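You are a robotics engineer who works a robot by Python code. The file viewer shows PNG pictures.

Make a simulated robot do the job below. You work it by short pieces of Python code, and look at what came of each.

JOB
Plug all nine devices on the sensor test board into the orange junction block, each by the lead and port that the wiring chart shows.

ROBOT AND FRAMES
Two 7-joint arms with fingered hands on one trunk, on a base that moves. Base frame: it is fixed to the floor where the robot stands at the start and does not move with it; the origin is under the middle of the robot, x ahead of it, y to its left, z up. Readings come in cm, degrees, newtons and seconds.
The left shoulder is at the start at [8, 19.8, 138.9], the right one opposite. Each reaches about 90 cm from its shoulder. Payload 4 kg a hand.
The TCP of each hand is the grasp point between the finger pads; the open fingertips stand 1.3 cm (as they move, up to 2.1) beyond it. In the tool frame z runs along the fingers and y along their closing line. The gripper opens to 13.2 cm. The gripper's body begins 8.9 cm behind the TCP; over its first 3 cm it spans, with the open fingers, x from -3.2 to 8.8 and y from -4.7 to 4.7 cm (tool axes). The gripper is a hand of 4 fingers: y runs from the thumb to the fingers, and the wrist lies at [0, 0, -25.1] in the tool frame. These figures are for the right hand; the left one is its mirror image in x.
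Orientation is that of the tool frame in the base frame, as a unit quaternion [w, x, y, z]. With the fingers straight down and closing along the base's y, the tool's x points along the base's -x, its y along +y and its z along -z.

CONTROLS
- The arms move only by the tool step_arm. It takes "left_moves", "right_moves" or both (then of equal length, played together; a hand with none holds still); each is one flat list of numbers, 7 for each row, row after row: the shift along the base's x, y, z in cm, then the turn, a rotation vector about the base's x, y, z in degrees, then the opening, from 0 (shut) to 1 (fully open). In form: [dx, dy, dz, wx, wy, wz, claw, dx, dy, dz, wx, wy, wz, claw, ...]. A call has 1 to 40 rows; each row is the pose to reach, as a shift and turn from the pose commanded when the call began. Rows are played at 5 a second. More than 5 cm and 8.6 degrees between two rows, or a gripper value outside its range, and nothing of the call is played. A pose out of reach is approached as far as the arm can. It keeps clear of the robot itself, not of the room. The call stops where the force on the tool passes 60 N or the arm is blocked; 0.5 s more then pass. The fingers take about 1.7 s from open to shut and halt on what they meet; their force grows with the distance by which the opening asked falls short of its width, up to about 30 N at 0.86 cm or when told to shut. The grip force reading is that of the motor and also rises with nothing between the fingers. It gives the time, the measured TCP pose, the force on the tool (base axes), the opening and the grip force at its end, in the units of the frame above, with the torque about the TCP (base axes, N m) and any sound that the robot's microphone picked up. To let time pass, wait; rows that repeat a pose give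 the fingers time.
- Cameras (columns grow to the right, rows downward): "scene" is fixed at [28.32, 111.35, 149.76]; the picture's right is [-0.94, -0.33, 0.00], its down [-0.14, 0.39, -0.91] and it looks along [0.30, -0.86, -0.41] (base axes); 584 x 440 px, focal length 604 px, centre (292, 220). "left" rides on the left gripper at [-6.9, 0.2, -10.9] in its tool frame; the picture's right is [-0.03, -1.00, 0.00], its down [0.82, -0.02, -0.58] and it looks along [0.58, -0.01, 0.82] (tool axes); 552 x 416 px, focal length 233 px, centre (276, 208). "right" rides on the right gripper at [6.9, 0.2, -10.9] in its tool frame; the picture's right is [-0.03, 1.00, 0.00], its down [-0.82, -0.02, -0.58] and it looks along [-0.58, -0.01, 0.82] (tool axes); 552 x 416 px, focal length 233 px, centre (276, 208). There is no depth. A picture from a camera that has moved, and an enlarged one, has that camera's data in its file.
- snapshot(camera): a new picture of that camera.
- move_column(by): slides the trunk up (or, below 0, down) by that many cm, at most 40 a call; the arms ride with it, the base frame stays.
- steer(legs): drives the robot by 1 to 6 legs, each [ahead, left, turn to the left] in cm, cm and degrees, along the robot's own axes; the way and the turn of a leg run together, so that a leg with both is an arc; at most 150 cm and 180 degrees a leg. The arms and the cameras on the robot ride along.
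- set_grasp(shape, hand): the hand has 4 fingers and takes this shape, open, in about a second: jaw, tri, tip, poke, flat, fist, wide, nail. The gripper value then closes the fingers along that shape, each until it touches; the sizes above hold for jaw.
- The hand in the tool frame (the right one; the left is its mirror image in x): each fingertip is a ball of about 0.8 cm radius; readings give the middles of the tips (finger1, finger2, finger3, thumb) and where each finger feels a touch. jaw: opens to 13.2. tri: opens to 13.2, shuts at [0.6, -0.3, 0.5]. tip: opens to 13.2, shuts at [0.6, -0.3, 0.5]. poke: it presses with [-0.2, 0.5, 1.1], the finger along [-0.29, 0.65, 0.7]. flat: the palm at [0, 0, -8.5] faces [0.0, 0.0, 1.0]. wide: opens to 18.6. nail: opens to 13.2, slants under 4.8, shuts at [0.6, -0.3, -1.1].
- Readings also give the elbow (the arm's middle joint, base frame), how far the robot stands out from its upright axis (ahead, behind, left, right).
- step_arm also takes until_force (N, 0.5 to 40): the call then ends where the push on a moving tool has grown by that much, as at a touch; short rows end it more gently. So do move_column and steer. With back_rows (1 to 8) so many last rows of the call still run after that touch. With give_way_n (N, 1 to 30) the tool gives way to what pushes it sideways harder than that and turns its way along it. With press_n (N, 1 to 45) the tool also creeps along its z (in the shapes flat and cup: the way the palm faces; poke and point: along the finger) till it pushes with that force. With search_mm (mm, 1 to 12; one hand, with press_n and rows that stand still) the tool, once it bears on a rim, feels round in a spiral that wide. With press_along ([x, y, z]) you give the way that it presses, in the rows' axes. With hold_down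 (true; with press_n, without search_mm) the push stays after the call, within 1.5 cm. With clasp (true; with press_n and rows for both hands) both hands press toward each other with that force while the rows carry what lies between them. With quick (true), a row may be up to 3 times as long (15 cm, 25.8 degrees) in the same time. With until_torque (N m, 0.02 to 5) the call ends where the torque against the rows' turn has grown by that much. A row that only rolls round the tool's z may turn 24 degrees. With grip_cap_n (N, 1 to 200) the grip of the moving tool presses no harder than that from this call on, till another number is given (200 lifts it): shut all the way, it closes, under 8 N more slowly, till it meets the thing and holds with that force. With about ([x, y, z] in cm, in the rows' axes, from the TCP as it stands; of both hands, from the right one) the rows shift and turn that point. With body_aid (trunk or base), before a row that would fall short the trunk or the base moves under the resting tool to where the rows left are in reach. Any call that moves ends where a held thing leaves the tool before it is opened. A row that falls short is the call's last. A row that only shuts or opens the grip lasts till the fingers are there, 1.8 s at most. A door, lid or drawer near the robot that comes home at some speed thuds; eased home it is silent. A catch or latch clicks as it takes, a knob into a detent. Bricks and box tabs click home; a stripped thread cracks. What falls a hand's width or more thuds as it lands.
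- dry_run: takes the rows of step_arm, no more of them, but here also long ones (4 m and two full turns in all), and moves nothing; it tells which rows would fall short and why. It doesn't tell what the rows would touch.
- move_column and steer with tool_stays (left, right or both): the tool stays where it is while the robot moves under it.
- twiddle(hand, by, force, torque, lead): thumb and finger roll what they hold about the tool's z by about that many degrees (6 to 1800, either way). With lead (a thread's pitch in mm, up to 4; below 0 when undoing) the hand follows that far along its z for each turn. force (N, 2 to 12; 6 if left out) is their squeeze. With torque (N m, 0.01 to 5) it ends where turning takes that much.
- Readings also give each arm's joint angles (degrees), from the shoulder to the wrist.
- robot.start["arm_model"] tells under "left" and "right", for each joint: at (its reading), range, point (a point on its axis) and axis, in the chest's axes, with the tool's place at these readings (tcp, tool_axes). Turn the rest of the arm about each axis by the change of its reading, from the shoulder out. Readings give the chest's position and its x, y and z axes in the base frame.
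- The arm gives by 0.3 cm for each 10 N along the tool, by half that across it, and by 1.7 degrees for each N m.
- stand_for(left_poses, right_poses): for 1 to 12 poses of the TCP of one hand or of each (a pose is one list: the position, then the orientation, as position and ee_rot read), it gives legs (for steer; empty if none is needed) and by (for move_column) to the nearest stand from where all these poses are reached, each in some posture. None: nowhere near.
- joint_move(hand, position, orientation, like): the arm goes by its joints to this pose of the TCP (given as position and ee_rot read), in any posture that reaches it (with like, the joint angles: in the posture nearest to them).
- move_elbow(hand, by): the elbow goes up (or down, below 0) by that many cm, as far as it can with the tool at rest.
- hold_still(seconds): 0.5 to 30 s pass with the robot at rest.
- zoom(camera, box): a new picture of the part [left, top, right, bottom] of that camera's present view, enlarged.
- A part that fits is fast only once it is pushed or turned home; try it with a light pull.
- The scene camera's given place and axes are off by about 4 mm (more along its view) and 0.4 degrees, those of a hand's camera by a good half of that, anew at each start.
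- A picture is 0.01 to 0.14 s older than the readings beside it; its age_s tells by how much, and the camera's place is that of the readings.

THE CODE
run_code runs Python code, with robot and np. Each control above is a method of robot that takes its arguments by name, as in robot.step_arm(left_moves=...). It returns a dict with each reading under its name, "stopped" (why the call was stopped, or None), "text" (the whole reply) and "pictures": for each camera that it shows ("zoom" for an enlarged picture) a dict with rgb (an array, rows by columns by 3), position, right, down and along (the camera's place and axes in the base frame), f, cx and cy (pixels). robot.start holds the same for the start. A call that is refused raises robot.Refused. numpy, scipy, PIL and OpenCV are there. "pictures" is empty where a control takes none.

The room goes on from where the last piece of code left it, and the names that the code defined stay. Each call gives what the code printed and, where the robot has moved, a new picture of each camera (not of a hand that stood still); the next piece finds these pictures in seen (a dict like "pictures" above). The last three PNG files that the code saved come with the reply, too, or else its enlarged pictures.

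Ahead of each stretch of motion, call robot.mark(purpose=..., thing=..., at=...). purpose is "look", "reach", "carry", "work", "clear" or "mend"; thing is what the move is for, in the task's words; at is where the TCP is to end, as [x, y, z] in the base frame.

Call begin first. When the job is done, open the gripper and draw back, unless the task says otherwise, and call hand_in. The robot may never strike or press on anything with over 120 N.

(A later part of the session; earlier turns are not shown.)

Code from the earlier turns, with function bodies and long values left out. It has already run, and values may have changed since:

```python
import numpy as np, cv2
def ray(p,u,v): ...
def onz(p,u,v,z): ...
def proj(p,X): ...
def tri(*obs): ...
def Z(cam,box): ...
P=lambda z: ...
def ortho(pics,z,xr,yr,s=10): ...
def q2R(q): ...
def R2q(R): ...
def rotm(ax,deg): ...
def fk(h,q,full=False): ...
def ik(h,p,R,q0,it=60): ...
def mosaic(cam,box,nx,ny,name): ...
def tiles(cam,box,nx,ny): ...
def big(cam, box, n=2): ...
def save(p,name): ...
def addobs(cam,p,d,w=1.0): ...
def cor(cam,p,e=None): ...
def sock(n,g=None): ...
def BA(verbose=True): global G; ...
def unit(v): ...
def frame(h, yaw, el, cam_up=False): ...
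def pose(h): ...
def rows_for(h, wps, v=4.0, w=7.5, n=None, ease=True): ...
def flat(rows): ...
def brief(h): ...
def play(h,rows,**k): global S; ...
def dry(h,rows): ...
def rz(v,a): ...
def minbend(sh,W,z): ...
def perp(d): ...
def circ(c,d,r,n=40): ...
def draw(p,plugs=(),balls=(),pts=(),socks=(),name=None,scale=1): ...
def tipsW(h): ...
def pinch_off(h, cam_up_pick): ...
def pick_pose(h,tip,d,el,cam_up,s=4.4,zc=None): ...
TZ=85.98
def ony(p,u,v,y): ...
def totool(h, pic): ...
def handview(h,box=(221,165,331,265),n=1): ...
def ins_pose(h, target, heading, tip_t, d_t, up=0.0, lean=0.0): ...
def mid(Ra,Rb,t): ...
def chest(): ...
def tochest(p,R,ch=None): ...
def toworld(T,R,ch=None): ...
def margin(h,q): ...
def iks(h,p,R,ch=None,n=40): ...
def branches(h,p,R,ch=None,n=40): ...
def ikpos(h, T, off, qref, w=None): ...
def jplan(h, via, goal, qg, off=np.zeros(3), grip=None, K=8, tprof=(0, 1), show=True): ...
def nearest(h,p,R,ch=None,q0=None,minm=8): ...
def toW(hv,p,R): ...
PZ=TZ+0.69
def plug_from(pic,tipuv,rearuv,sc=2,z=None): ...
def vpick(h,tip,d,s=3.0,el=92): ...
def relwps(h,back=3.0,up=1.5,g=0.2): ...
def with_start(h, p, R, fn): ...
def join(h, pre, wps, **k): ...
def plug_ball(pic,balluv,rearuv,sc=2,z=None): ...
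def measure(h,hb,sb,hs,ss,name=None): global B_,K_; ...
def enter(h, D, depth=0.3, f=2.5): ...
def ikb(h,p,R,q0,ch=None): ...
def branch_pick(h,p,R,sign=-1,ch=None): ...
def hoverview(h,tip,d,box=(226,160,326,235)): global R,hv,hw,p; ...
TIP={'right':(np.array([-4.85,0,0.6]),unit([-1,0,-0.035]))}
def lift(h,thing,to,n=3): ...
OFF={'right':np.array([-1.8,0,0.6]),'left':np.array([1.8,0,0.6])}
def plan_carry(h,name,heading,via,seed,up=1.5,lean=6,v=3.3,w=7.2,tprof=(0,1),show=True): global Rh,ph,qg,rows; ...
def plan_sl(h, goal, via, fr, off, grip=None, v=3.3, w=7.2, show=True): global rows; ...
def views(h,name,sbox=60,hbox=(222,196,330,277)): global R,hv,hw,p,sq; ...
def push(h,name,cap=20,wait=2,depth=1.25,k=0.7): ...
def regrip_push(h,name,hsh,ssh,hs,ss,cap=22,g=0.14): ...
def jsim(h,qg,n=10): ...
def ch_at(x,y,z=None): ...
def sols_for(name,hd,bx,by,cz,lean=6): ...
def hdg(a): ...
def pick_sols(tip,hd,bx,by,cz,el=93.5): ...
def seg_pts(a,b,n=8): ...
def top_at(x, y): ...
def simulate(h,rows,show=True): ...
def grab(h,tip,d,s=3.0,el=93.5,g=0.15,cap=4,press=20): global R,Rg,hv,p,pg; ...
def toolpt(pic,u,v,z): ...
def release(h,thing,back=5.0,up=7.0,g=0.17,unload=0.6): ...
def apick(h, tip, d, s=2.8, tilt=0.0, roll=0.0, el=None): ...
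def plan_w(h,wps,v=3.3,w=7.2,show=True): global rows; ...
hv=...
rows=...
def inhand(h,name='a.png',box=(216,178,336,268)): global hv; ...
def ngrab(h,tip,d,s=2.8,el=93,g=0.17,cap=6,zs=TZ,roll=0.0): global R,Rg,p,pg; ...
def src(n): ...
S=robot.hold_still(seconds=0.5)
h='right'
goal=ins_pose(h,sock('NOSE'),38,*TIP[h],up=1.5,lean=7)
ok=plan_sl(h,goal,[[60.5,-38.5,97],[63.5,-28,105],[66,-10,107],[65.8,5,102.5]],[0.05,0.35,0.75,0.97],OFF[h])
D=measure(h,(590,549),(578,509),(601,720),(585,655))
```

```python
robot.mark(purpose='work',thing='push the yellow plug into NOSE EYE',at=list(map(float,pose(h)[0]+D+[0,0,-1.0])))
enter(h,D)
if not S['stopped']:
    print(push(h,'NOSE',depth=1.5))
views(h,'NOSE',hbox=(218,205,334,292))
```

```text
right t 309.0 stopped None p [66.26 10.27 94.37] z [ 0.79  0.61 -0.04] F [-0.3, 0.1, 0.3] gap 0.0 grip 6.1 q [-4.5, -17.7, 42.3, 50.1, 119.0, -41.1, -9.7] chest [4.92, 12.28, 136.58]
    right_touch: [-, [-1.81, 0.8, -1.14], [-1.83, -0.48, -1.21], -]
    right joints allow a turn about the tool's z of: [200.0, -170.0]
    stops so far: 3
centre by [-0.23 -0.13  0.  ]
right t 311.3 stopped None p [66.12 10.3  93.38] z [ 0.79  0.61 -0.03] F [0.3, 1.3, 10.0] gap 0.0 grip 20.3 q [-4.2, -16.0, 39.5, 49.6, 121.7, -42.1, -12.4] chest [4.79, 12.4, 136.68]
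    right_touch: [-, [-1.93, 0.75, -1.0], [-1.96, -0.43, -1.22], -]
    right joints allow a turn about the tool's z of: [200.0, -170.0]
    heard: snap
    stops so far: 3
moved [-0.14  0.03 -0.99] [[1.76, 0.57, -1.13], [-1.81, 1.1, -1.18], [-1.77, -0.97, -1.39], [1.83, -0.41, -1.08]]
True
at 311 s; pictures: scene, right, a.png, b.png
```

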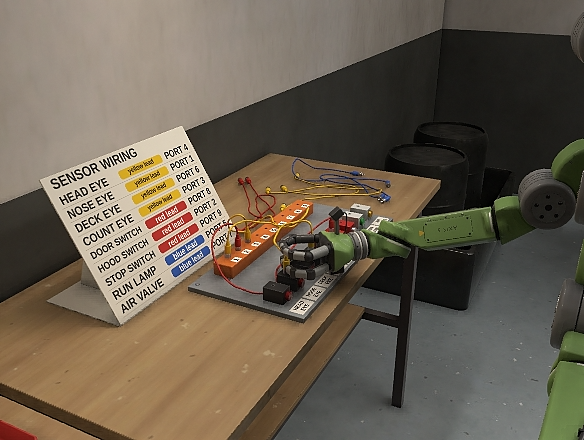

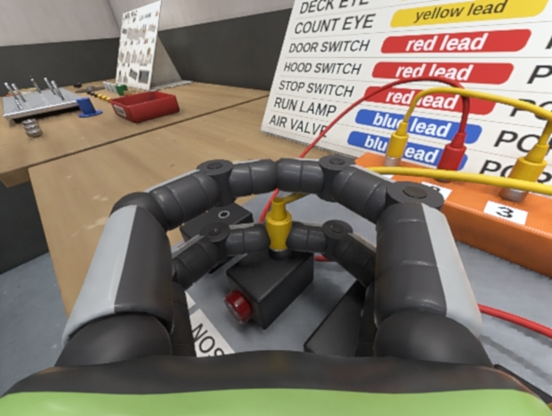

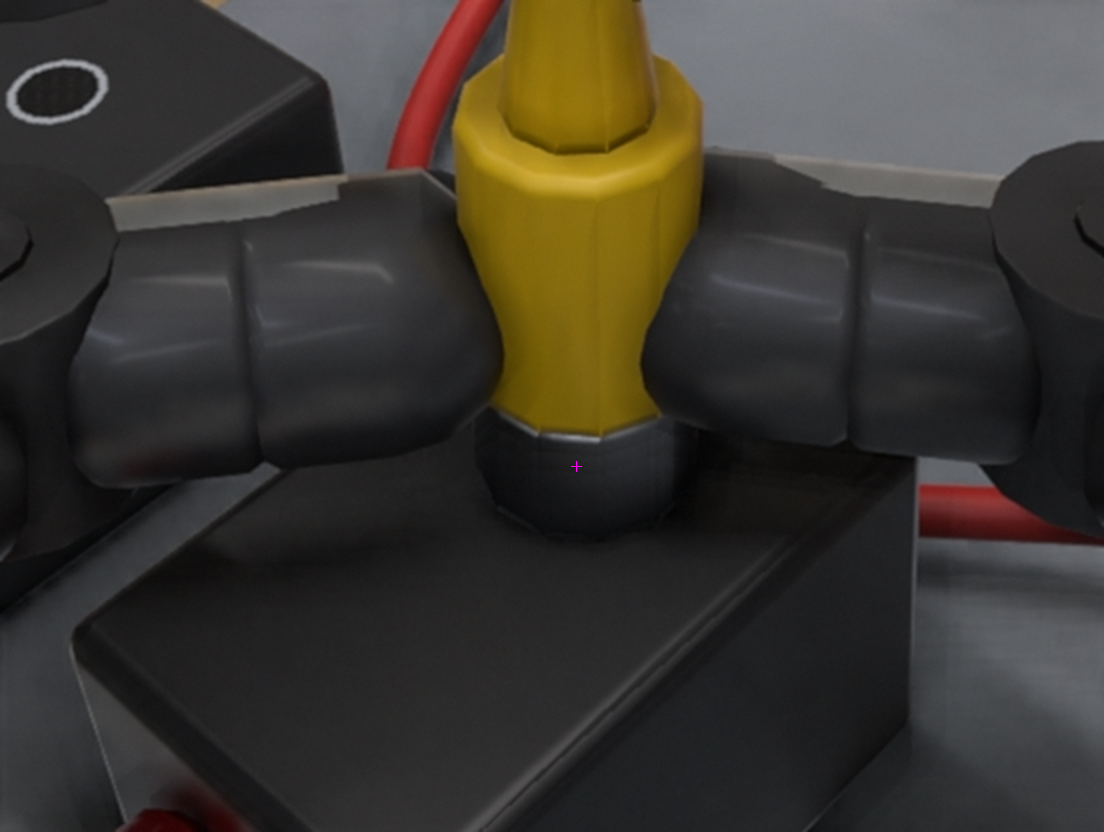

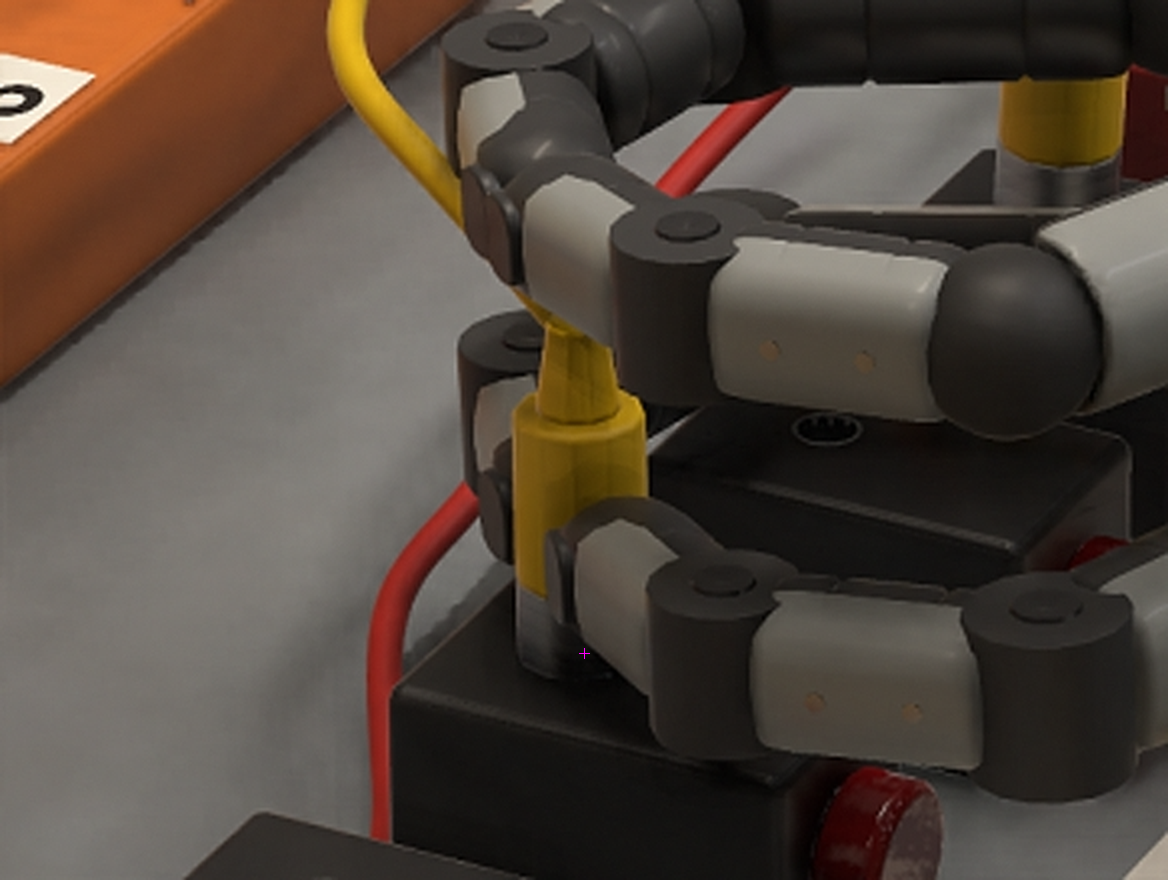

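```python
release(h,'yellow plug in NOSE EYE',back=3.5,up=8.0,unload=0.7)
B=cor('scene',big('scene',[200,140,410,298],2)); save(B,'a.png')
B2=cor('scene',big('scene',[230,145,400,240],3))
ortho([B2],PZ-0.4,(45,105),(-72,-5),s=14).save('b.png')
```

```text
right t 313.2 stopped None p [ 63.11   8.25 101.71] z [ 0.79  0.61 -0.04] F [-0.3, 0.4, 0.4] gap 2.26 grip 0.0 q [-0.8, -34.4, 57.9, 60.8, 105.0, -43.1, 8.0] chest [4.82, 12.3, 137.19]
    right joints allow a turn about the tool's z of: [180.0, -200.0]
    stops so far: 3
at 313 s; pictures: scene, right, a.png, b.png
```

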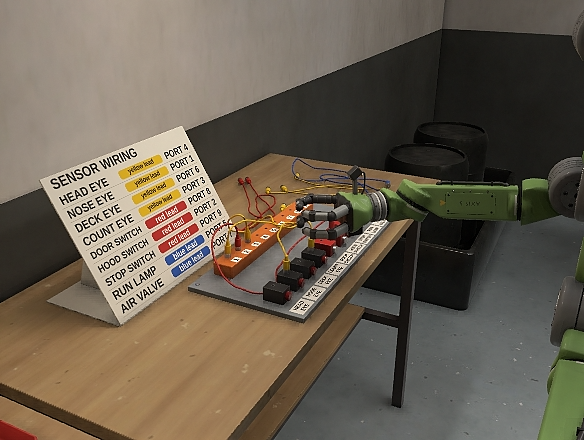

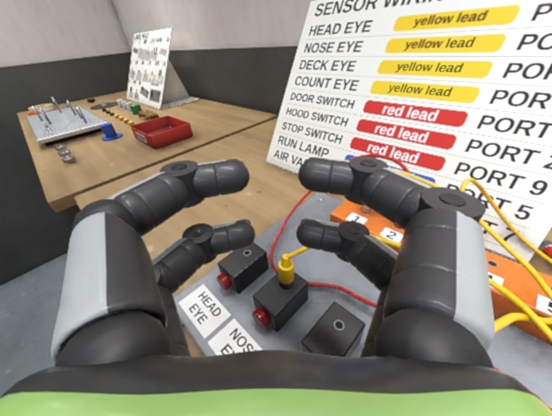

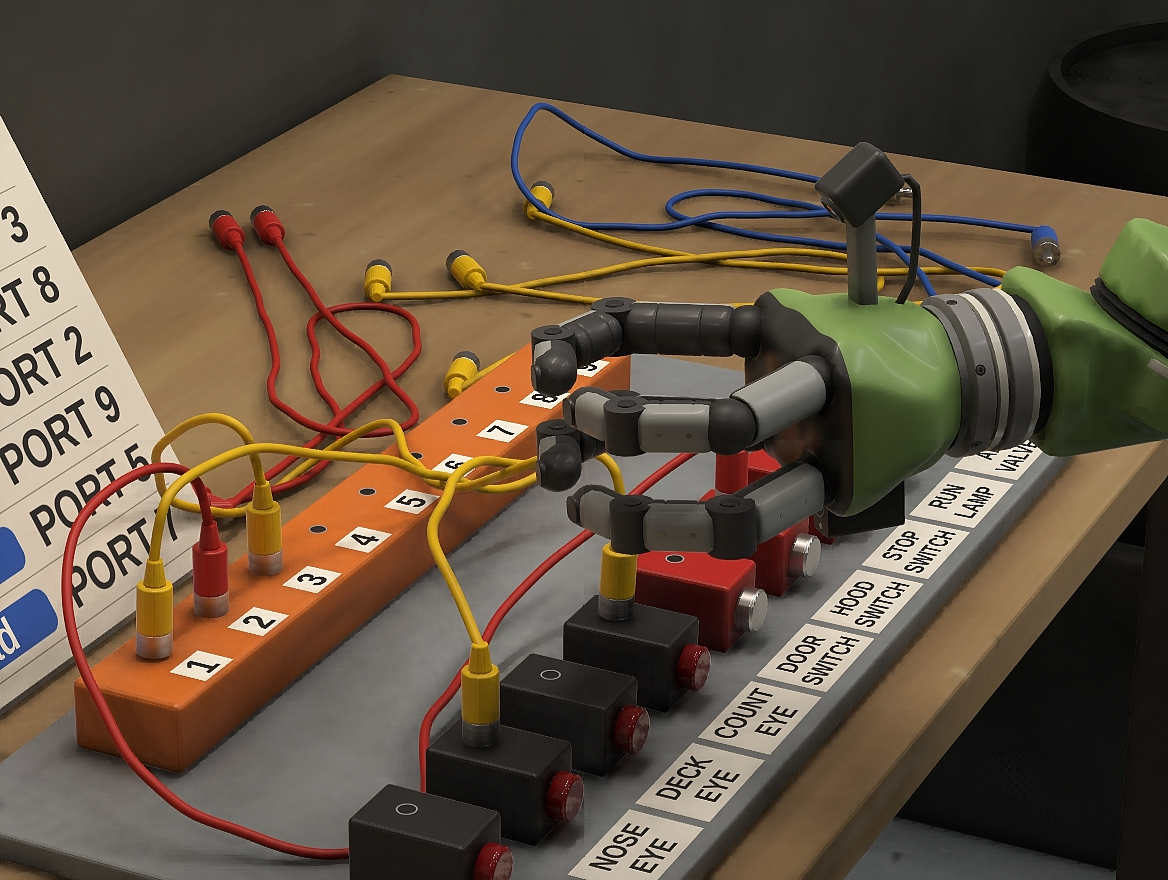

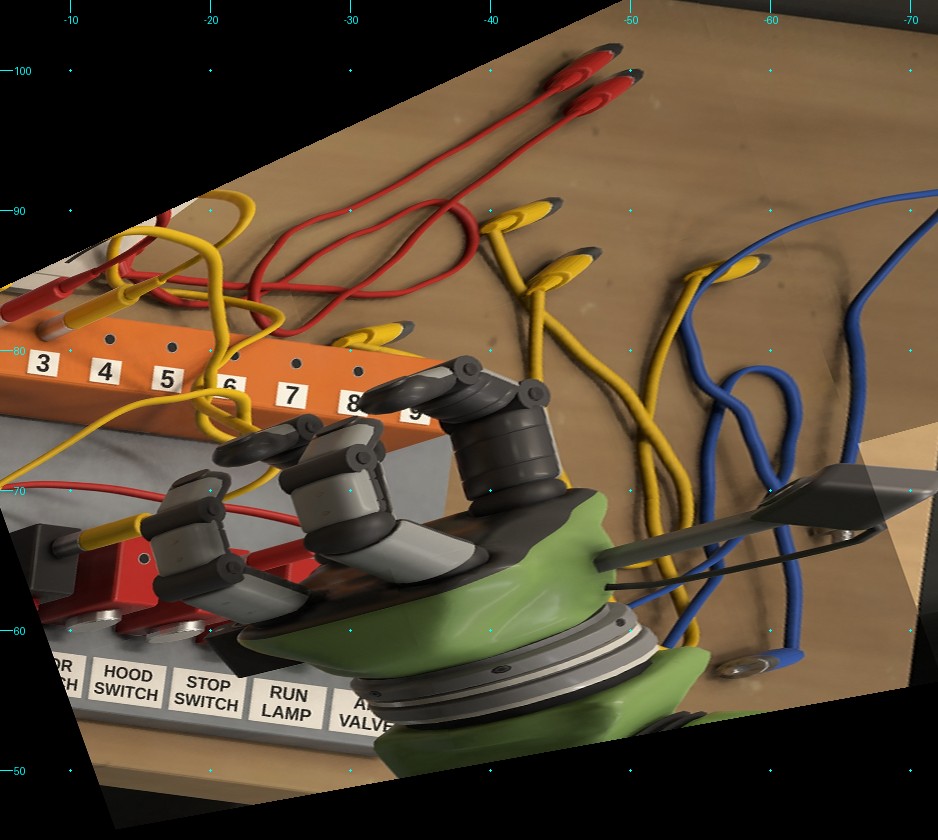

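```python
print(S['text'])
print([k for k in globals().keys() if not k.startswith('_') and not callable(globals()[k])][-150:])
```

```text
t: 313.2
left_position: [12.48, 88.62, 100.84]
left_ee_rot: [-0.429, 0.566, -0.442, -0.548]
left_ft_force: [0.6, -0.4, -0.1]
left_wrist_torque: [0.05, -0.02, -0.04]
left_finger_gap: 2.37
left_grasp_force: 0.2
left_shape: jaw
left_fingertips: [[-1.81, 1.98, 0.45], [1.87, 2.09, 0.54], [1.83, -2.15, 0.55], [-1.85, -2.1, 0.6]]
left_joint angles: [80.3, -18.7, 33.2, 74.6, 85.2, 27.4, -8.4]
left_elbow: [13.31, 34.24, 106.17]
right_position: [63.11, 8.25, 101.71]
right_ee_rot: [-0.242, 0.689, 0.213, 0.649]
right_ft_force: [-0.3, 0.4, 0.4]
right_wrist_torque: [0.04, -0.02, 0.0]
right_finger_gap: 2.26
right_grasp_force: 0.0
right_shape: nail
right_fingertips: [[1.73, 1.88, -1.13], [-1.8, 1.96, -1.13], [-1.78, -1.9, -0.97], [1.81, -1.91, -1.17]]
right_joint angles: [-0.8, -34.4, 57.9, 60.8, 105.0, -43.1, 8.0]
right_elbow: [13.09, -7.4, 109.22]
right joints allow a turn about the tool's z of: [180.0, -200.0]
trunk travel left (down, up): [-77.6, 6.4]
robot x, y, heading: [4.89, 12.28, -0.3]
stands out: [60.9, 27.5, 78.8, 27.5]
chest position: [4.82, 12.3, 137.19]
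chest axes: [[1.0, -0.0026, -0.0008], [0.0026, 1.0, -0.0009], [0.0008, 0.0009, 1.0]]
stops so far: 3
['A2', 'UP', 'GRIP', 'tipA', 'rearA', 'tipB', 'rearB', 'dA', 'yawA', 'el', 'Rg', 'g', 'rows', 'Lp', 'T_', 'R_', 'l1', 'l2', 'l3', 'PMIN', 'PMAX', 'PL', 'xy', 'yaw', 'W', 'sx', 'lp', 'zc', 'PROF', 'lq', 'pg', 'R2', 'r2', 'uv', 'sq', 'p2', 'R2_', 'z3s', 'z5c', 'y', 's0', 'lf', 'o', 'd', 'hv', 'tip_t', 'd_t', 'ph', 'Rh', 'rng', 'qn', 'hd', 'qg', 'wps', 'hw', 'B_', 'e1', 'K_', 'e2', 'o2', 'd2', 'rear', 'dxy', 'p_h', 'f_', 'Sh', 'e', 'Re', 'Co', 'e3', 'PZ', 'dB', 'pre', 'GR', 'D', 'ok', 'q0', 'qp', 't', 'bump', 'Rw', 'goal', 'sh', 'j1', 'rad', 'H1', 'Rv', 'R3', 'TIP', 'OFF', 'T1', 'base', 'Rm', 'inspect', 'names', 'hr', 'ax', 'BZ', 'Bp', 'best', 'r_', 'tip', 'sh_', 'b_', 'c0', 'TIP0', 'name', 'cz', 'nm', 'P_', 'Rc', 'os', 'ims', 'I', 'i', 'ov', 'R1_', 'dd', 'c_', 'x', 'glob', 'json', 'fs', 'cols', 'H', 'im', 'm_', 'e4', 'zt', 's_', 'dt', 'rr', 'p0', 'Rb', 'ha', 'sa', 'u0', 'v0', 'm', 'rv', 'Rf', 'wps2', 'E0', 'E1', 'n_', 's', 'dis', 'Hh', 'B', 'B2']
at 313 s; pictures: none, as the robot has not moved
```

```python
B3=cor('scene',big('scene',[150,120,470,440],3))
ortho([B3],TZ,(35,115),(-85,45),s=8).save('a.png')
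save(cor('scene',big('scene',[270,230,584,440],2)),'b.png')
```

```text
at 313 s; pictures: a.png, b.png
```

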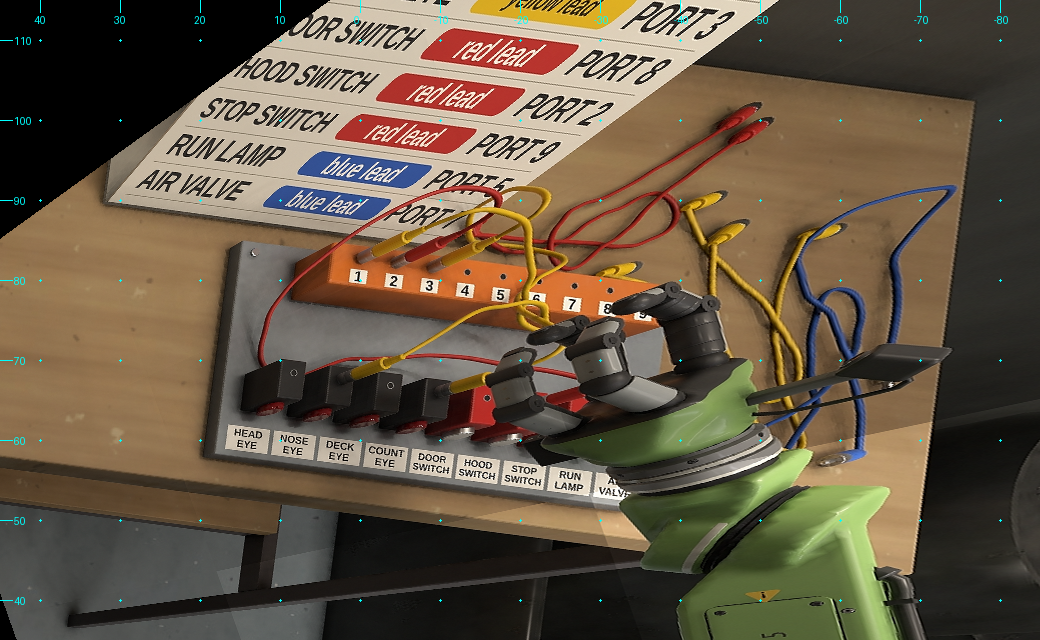

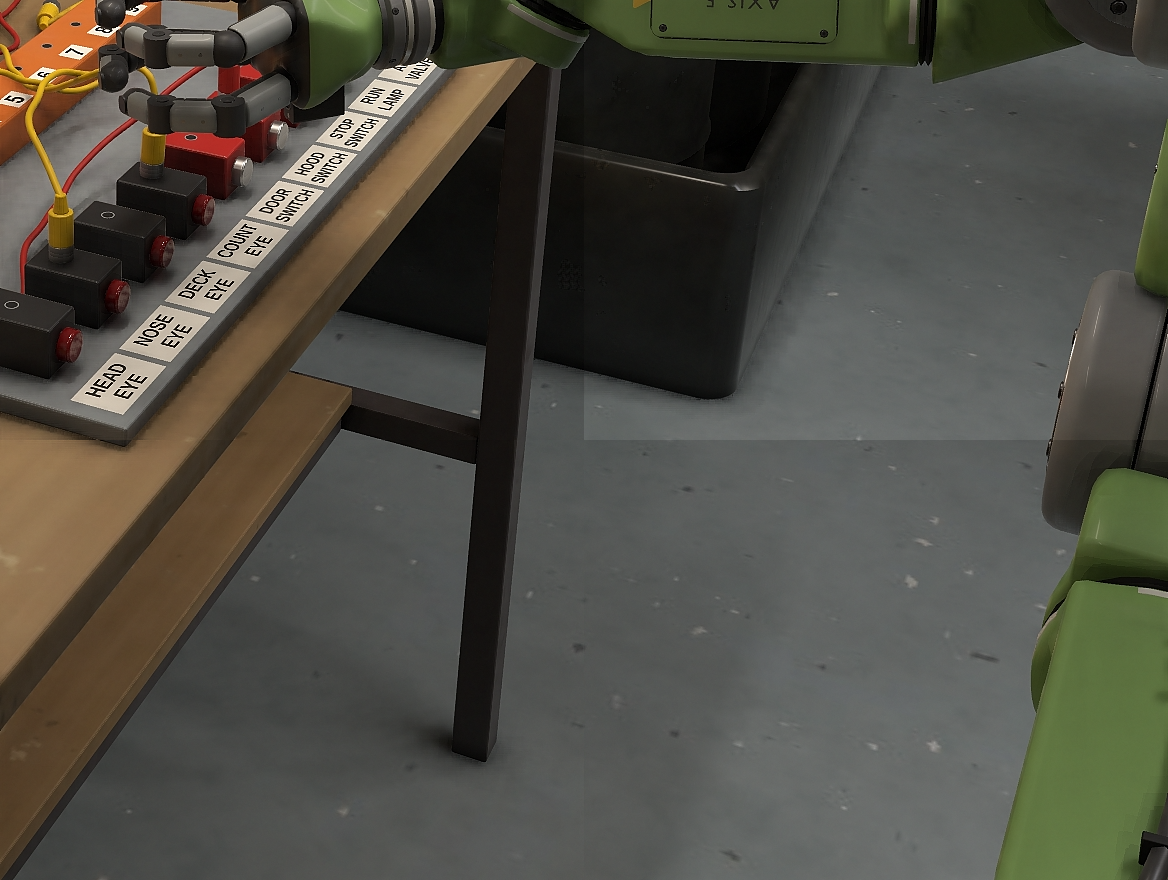

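```python
B=cor('scene',big('scene',[255,170,305,208],1)); draw(B,name='a.png',scale=2)
TIP0=(np.array([-4.5,0,-1.3]),unit([-1,0,-0.05]))
for bx,by,cz in ((22,-14,137),(24,-14,137),(24,-14,130),(26,-14,137),(24,-8,137),(24,-18,137)):
    a=sols_for(4,58,bx,by,cz); b=pick_sols((91,-43),-68,bx,by,cz); c=pick_sols((87,-46),-55,bx,by,cz)
    print((bx,by,cz),'port4',[np.round(q).astype(int).tolist() for q in a[:3]],'\n   Y2b',[np.round(q).astype(int).tolist() for q in b[:2]],'\n   Y3a',[np.round(q).astype(int).tolist() for q in c[:2]])
```

```text
(22, -14, 137) port4 [[-14, 0, 10, 73, 106, -52, 7], [-14, -10, 34, 55, 111, -52, 1], [-14, -15, 48, 41, 115, -53, -5]] 
   Y2b [[6, 58, 5, 17, 33, -98, 2], [6, 60, 7, 9, 31, -94, -1]] 
   Y3a [[10, 34, 26, 33, 41, -116, -6], [10, 33, 40, 12, 36, -106, -12]]
(24, -14, 137) port4 [[-15, -4, 11, 76, 106, -51, 7], [-15, -15, 35, 58, 110, -51, 1], [-15, -20, 50, 44, 115, -52, -5]] 
   Y2b [[6, 43, 19, 25, 38, -108, 6], [6, 44, 29, 8, 34, -99, 2]] 
   Y3a [[10, 26, 31, 37, 44, -120, -4], [10, 24, 48, 15, 38, -109, -10]]
(24, -14, 130) port4 [[-14, -9, 19, 86, 93, -52, 25], [-14, -23, 47, 65, 99, -51, 16], [-14, -29, 63, 50, 105, -51, 9]] 
   Y2b [[6, 39, 32, 26, 45, -122, 14], [6, 40, 44, 6, 39, -111, 8]] 
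   Y3a [[10, 24, 44, 35, 52, -134, 5], [10, 22, 60, 12, 44, -121, -4]]
(26, -14, 137) port4 [[-15, -8, 12, 80, 105, -50, 7], [-15, -19, 37, 62, 110, -50, 1], [-15, -25, 52, 48, 115, -51, -5]] 
   Y2b [[6, 34, 27, 30, 41, -114, 9], [6, 33, 40, 11, 36, -104, 4]] 
   Y3a [[11, 20, 36, 42, 46, -124, -2], [11, 16, 55, 18, 39, -112, -9]]
(24, -8, 137) port4 [[-4, -6, 12, 78, 108, -63, 11], [-4, -17, 37, 59, 111, -63, 5], [-4, -23, 53, 44, 115, -63, 0]] 
   Y2b [[12, 49, 13, 22, 36, -105, -1], [12, 51, 21, 8, 32, -97, -5]] 
   Y3a [[16, 31, 27, 35, 42, -118, -11], [16, 30, 43, 13, 37, -108, -17]]
(24, -18, 137) port4 [[-21, -2, 10, 74, 105, -43, 4], [-21, -12, 33, 57, 111, -44, -3], [-21, -16, 47, 44, 116, -45, -9]] 
   Y2b [[2, 42, 21, 25, 38, -108, 10], [2, 42, 31, 8, 34, -100, 6]] 
   Y3a [[6, 24, 33, 38, 44, -121, 1], [6, 22, 50, 16, 38, -110, -6]]
at 313 s; pictures: a.png
```

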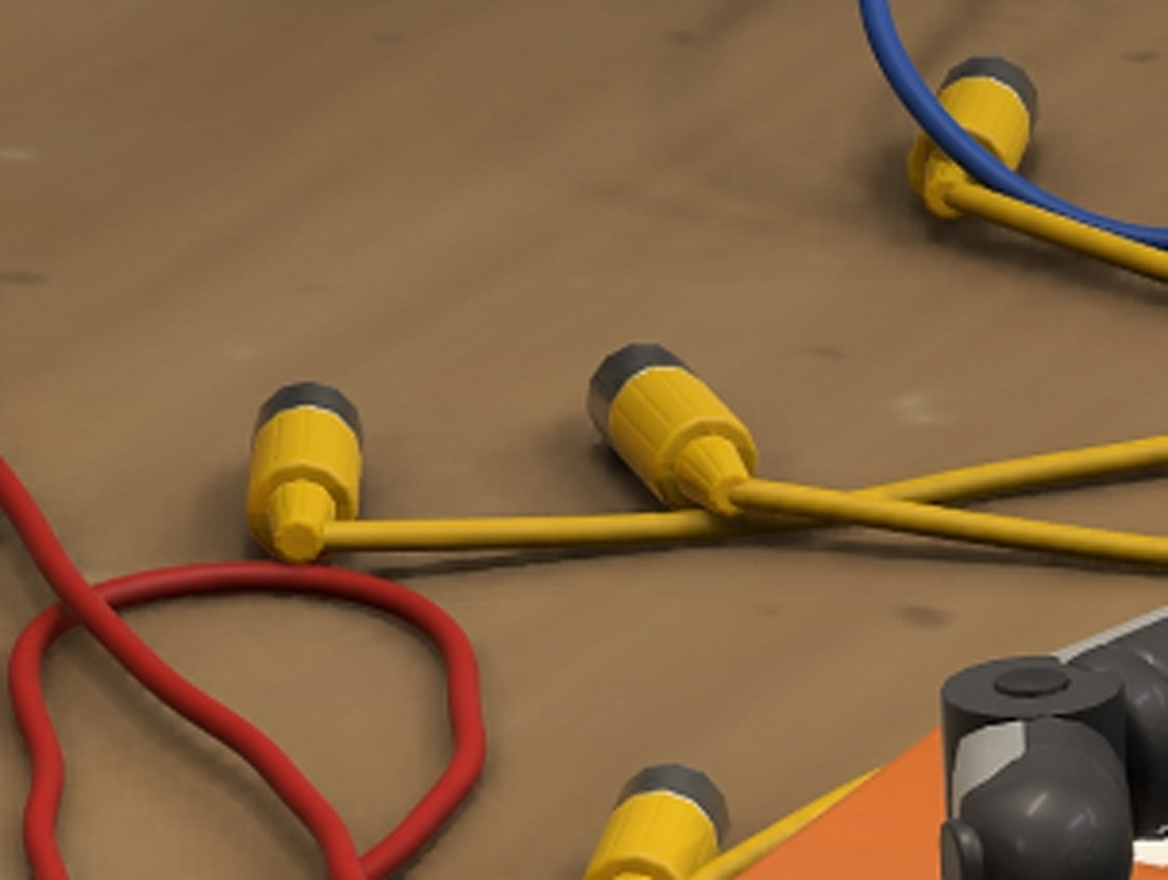

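```python
Rv=frame(h,-65,88,False)
p,R=pose(h)
wps=[([63.5,0,105.5],mid(R,Rv,0.35),0.17),([66,-14,102],Rv,0.17)]
print(plan_w(h,wps,v=3.6,w=7.6))
```

```text
3 [ 63.2   4.8 103.9] wrist [ 46. -13. 110.] elb [ 16.  -8. 112.] [  9 -34  70  57  90 -66  26] 
6 [ 63.5   0.3 105.5] wrist [ 51. -17. 118.] elb [ 21. -10. 115.] [ 15 -24  77  49  84 -94  36] 
9 [ 63.9  -4.1 105.4] wrist [ 56. -19. 124.] elb [ 27. -11. 118.] [  15   -8   78   38   80 -115   37] 
12 [ 64.6  -8.3 104.8] wrist [ 61. -18. 128.] elb [ 31. -11. 121.] [  12    7   73   29   71 -129   34] 
15 [ 65.6 -12.4 103.1] wrist [ 64. -15. 128.] elb [ 35. -11. 122.] [   8   18   62   28   56 -135   24] 
17 [ 66. -14. 102.] wrist [ 66. -13. 127.] elb [ 36. -10. 122.] [   6   21   57   29   49 -135   18] 
17 rows every row is in reach
True
at 313 s; pictures: scene
```

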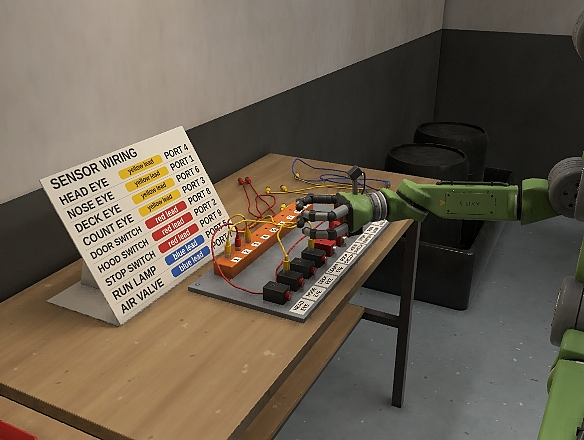

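```python
robot.mark(purpose='reach',thing='yellow lead plug (for port 4)',at=[89.0,-41.0,86.0])
play(h,rows)
Hb=cor('right',big('right',[0,0,552,416],2)); save(Hb,'a.png')
Sb=cor('scene',big('scene',[200,140,410,298],3)); save(Sb,'b.png')
```

```text
right t 317.0 stopped None p [ 65.92 -14.16 101.86] z [ 0.01 -0.03 -1.  ] F [-0.6, -0.4, 0.3] gap 2.26 grip 0.1 q [6.3, 20.0, 58.1, 29.3, 49.1, -135.1, 18.4] chest [4.98, 12.26, 137.06]
    right joints allow a turn about the tool's z of: [160.0, -210.0]
    stops so far: 3
at 317 s; pictures: scene, right, a.png, b.png
```

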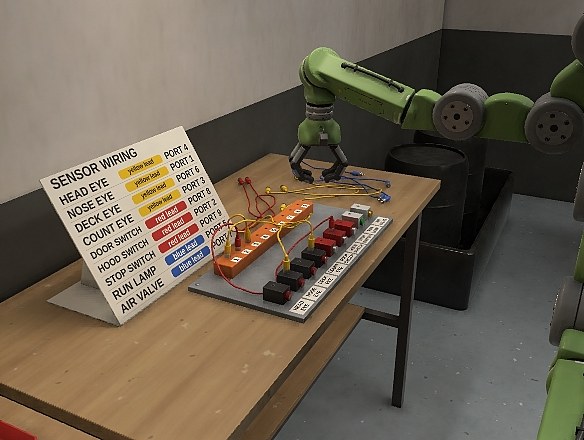

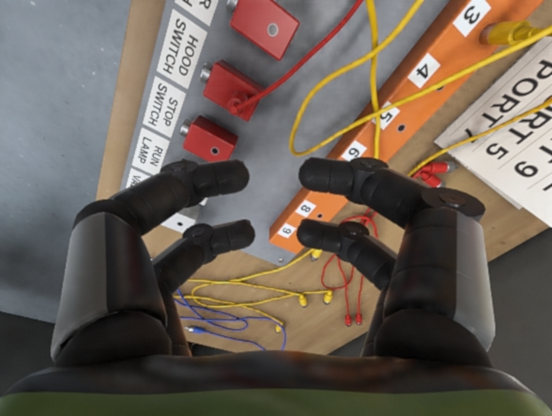

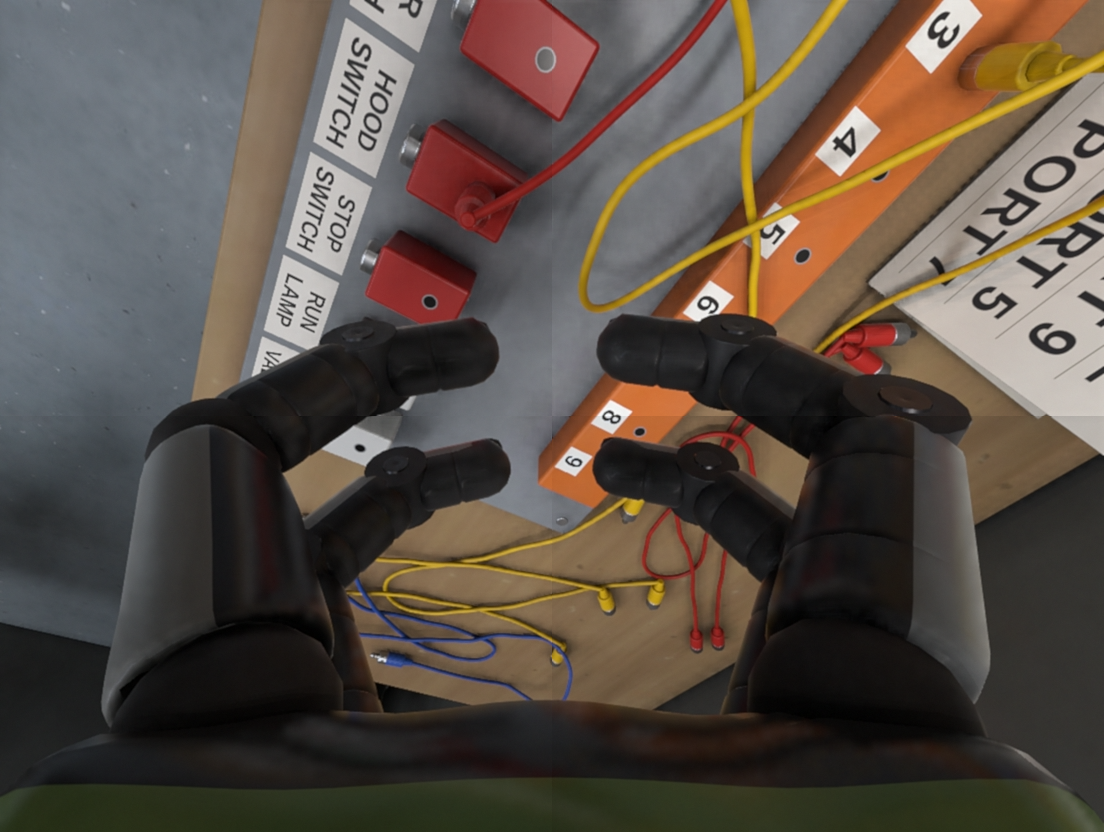

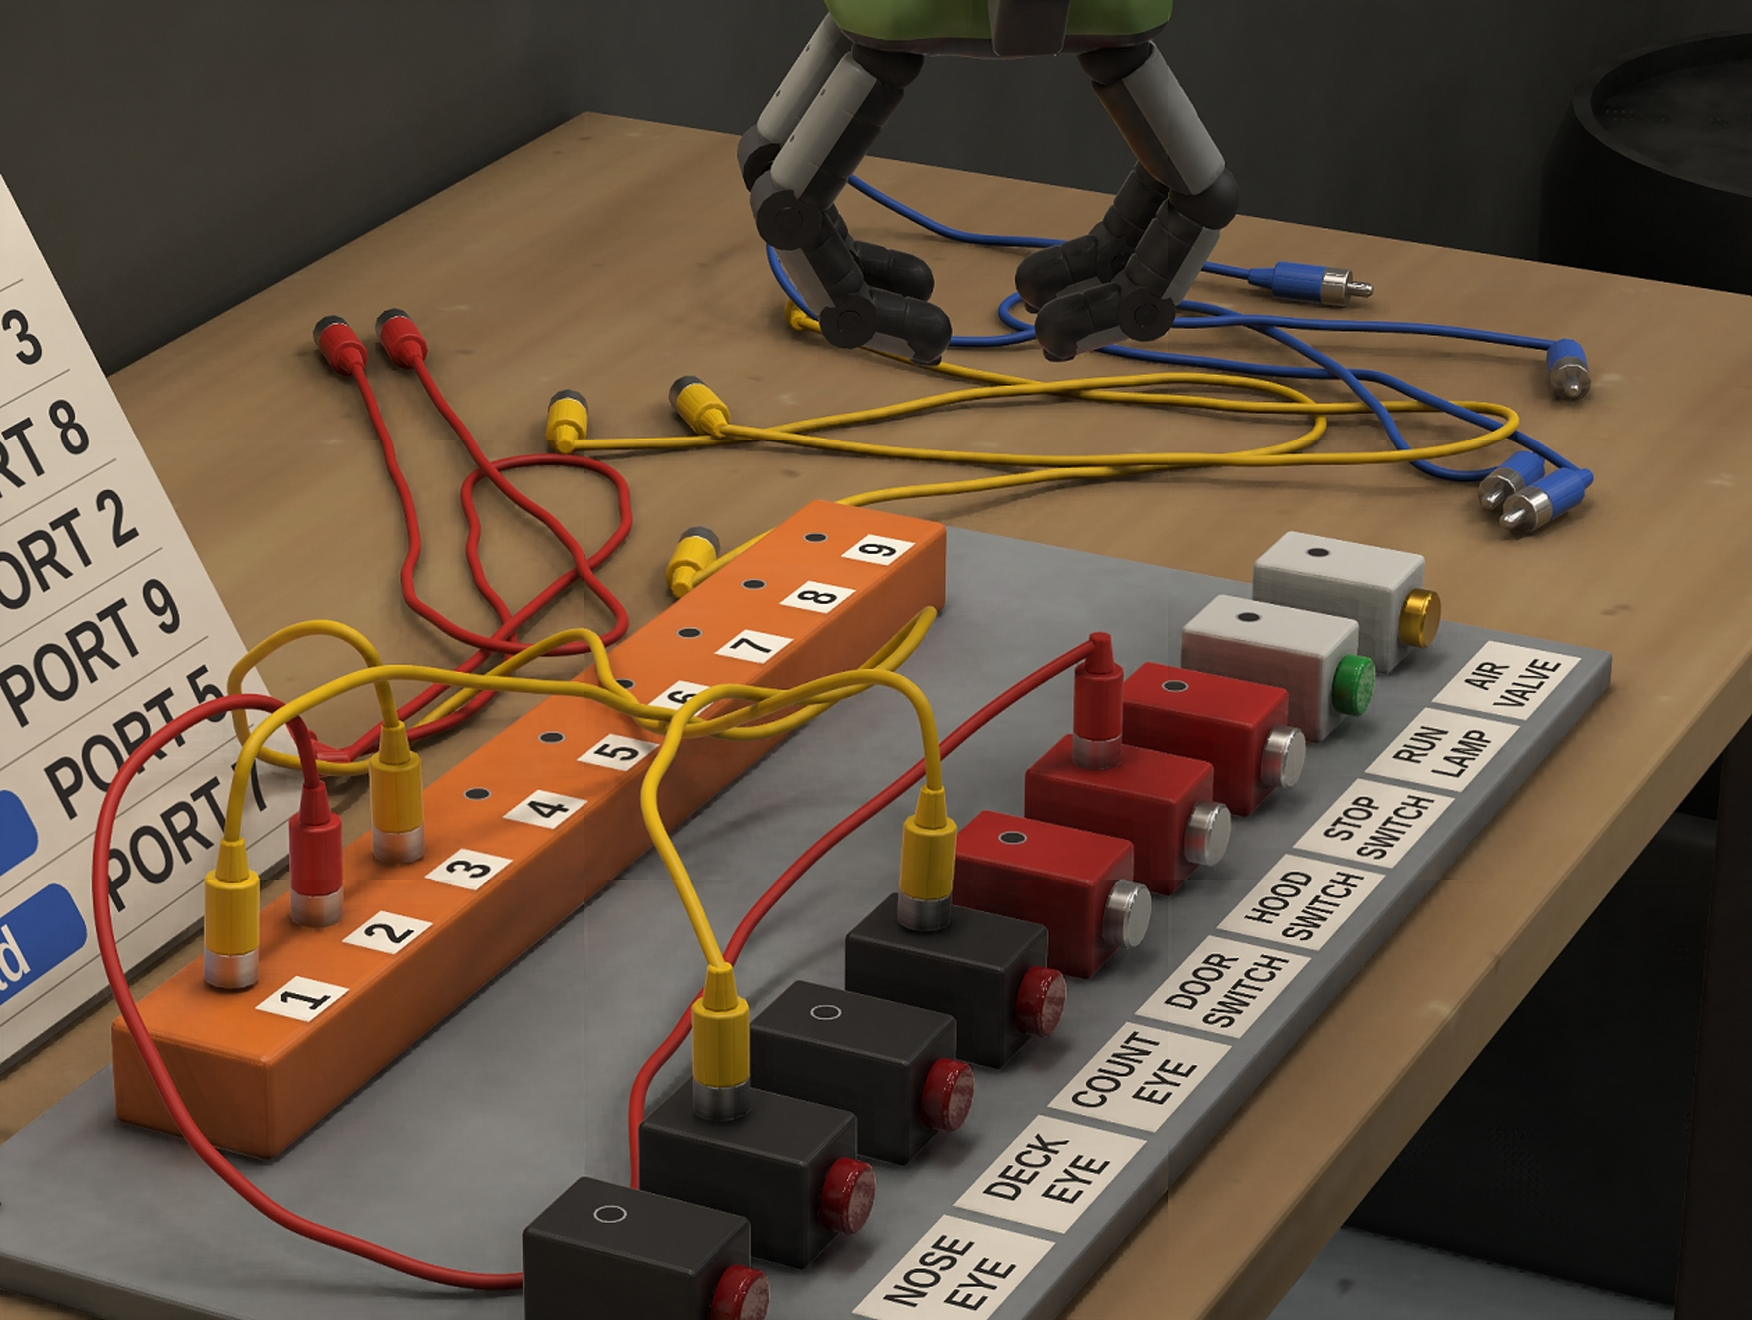

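```python
Hb0,Sb0=Hb,Sb
S=robot.steer(legs=[[20.2,-25.2,0.3]]); brief(h); print(S['robot x, y, heading'])
Hb=cor('right',big('right',[0,0,552,416],2)); save(Hb,'a.png')
ortho([Hb],TZ+0.3,(55,105),(-70,-15),s=18).save('b.png')
```

```text
right t 319.7 stopped None p [ 86.67 -39.39 101.83] z [ 0.01 -0.03 -1.  ] F [-0.2, -0.4, 0.1] gap 2.26 grip 0.1 q [6.2, 20.1, 58.0, 29.3, 48.7, -135.1, 18.5] chest [25.35, -13.16, 137.01]
    stops so far: 3
[24.3, -13.06, -0.3]
at 320 s; pictures: scene, right, left, a.png, b.png
```

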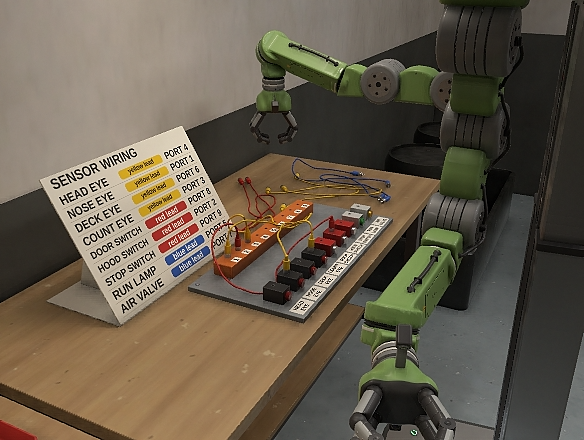

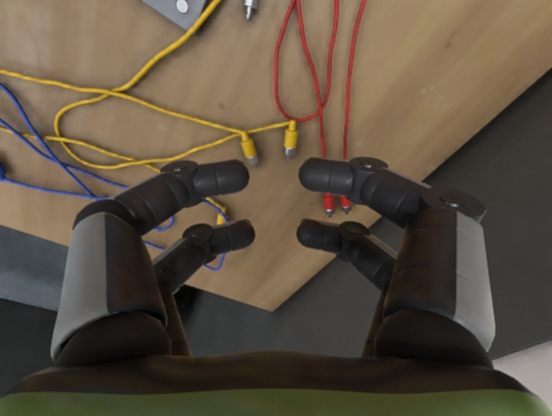

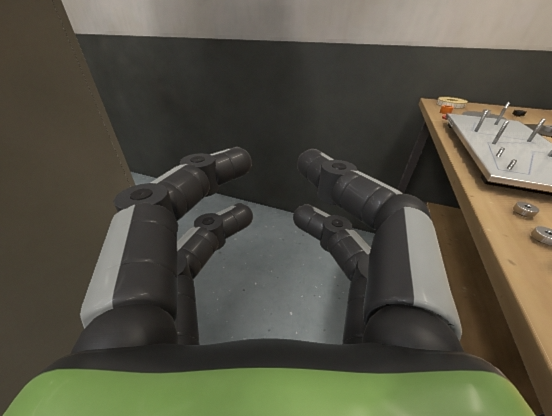

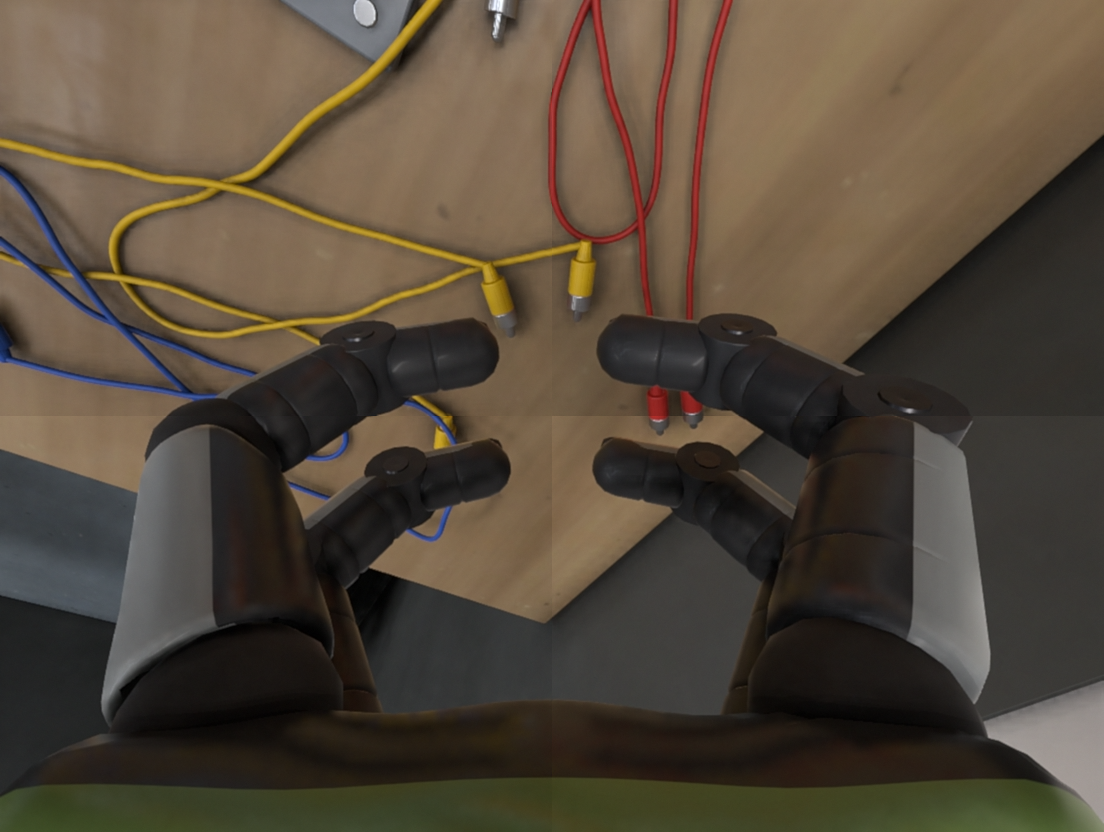

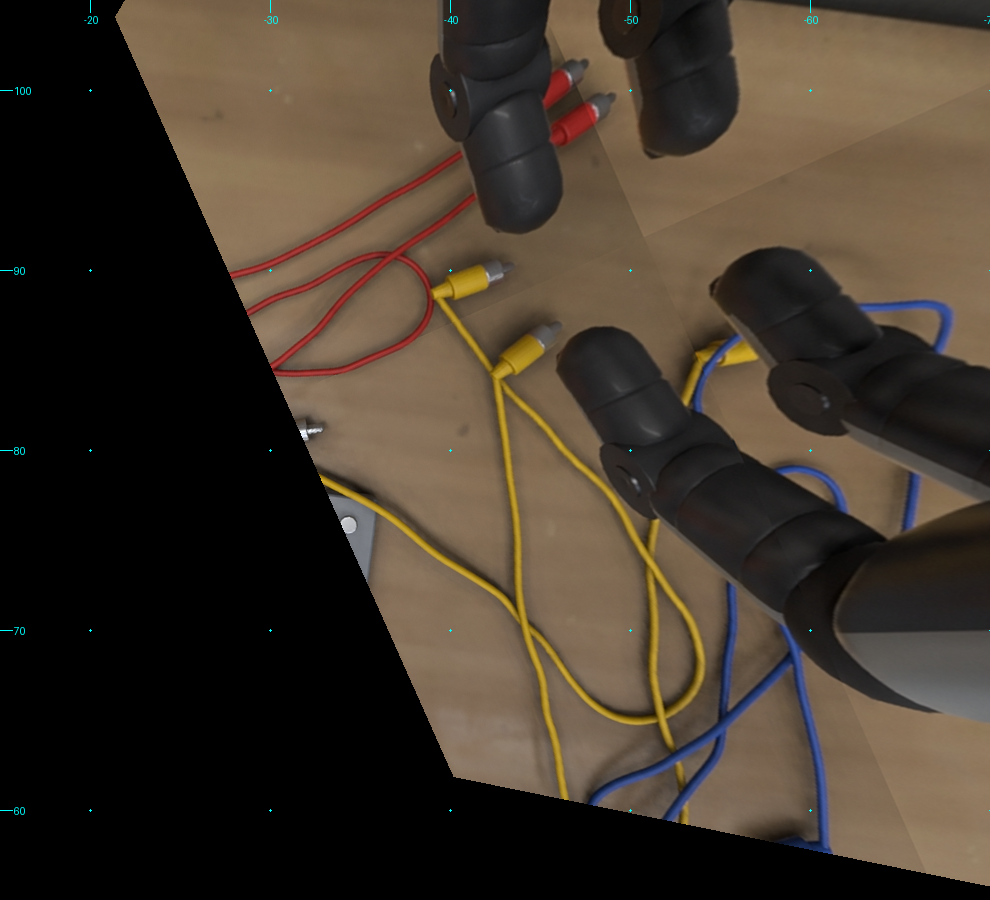

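```python
p,R=pose(h)
hv=totool(h,Z(h,[222,108,322,183])); hw=toW(hv,p,R); draw(hw,name='a.png',scale=2)
```

```text
at 320 s; pictures: a.png
```

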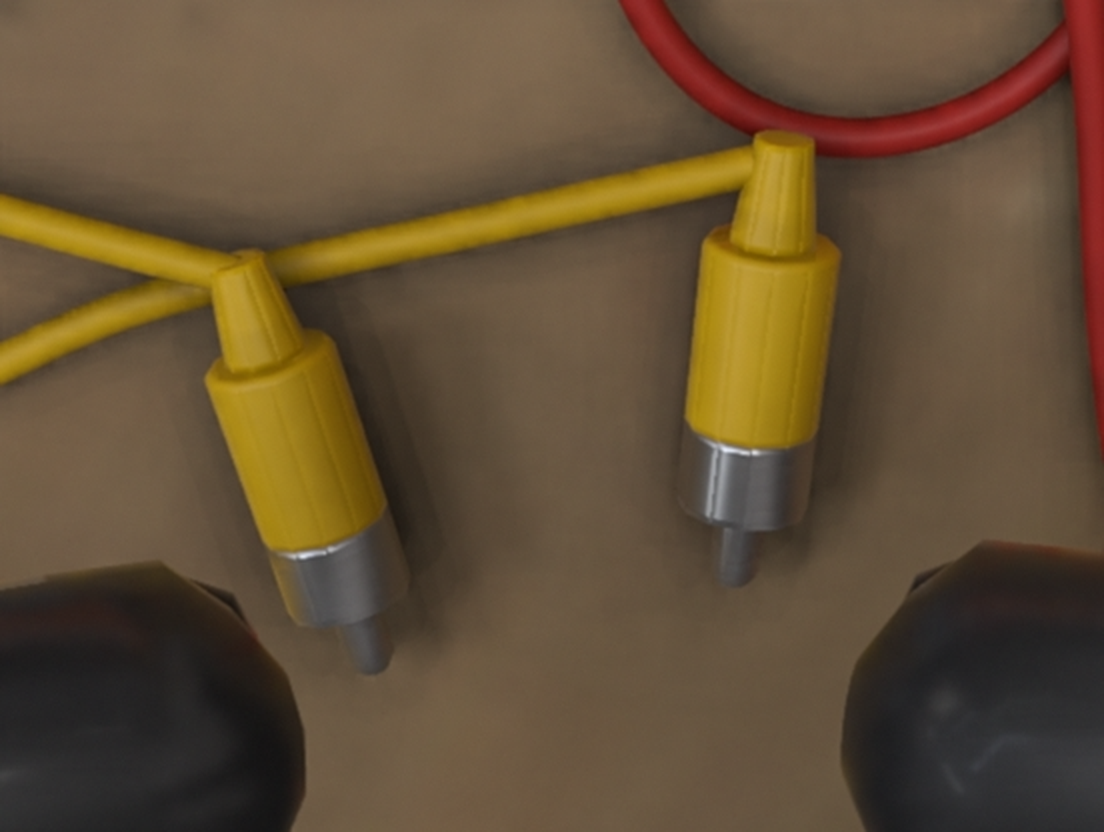

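```python
tA,dA=plug_ball(hw,(372,652),(236,264)); tB,dB=plug_ball(hw,(735,566),(784,141))
draw(hw,plugs=[(tA,dA),(tB,dB)],name='a.png',scale=2)
dh=hdg(np.degrees(np.arctan2(dA[1],dA[0]))-4)
pg,Rg=apick(h,tA,dh,2.85,el=93.5)
print(pg)
print(plan_w(h,[(pg+[0,0,6],Rg,0.15),(pg+[0,0,2.4],Rg,0.15)],v=3.0))
```

```text
len 4.75 tip [ 87.1  -46.06  86.67] heading -51.0
len 4.79 tip [ 90.23 -43.51  86.67] heading -70.0
[ 84.39 -42.2   85.68]
3 [ 84.9 -41.5  96.4] wrist [ 85. -42. 122.] elb [ 55. -37. 119.] [  10   19   51   33   47 -129    6] 
6 [ 84.4 -42.2  89.2] wrist [ 85. -43. 114.] elb [ 55. -37. 116.] [  12   22   38   34   42 -118   -7] 
7 [ 84.4 -42.2  88.1] wrist [ 85. -43. 113.] elb [ 55. -37. 116.] [  12   22   36   33   41 -116   -8] 
7 rows every row is in reach
True
at 320 s; pictures: scene, a.png
```

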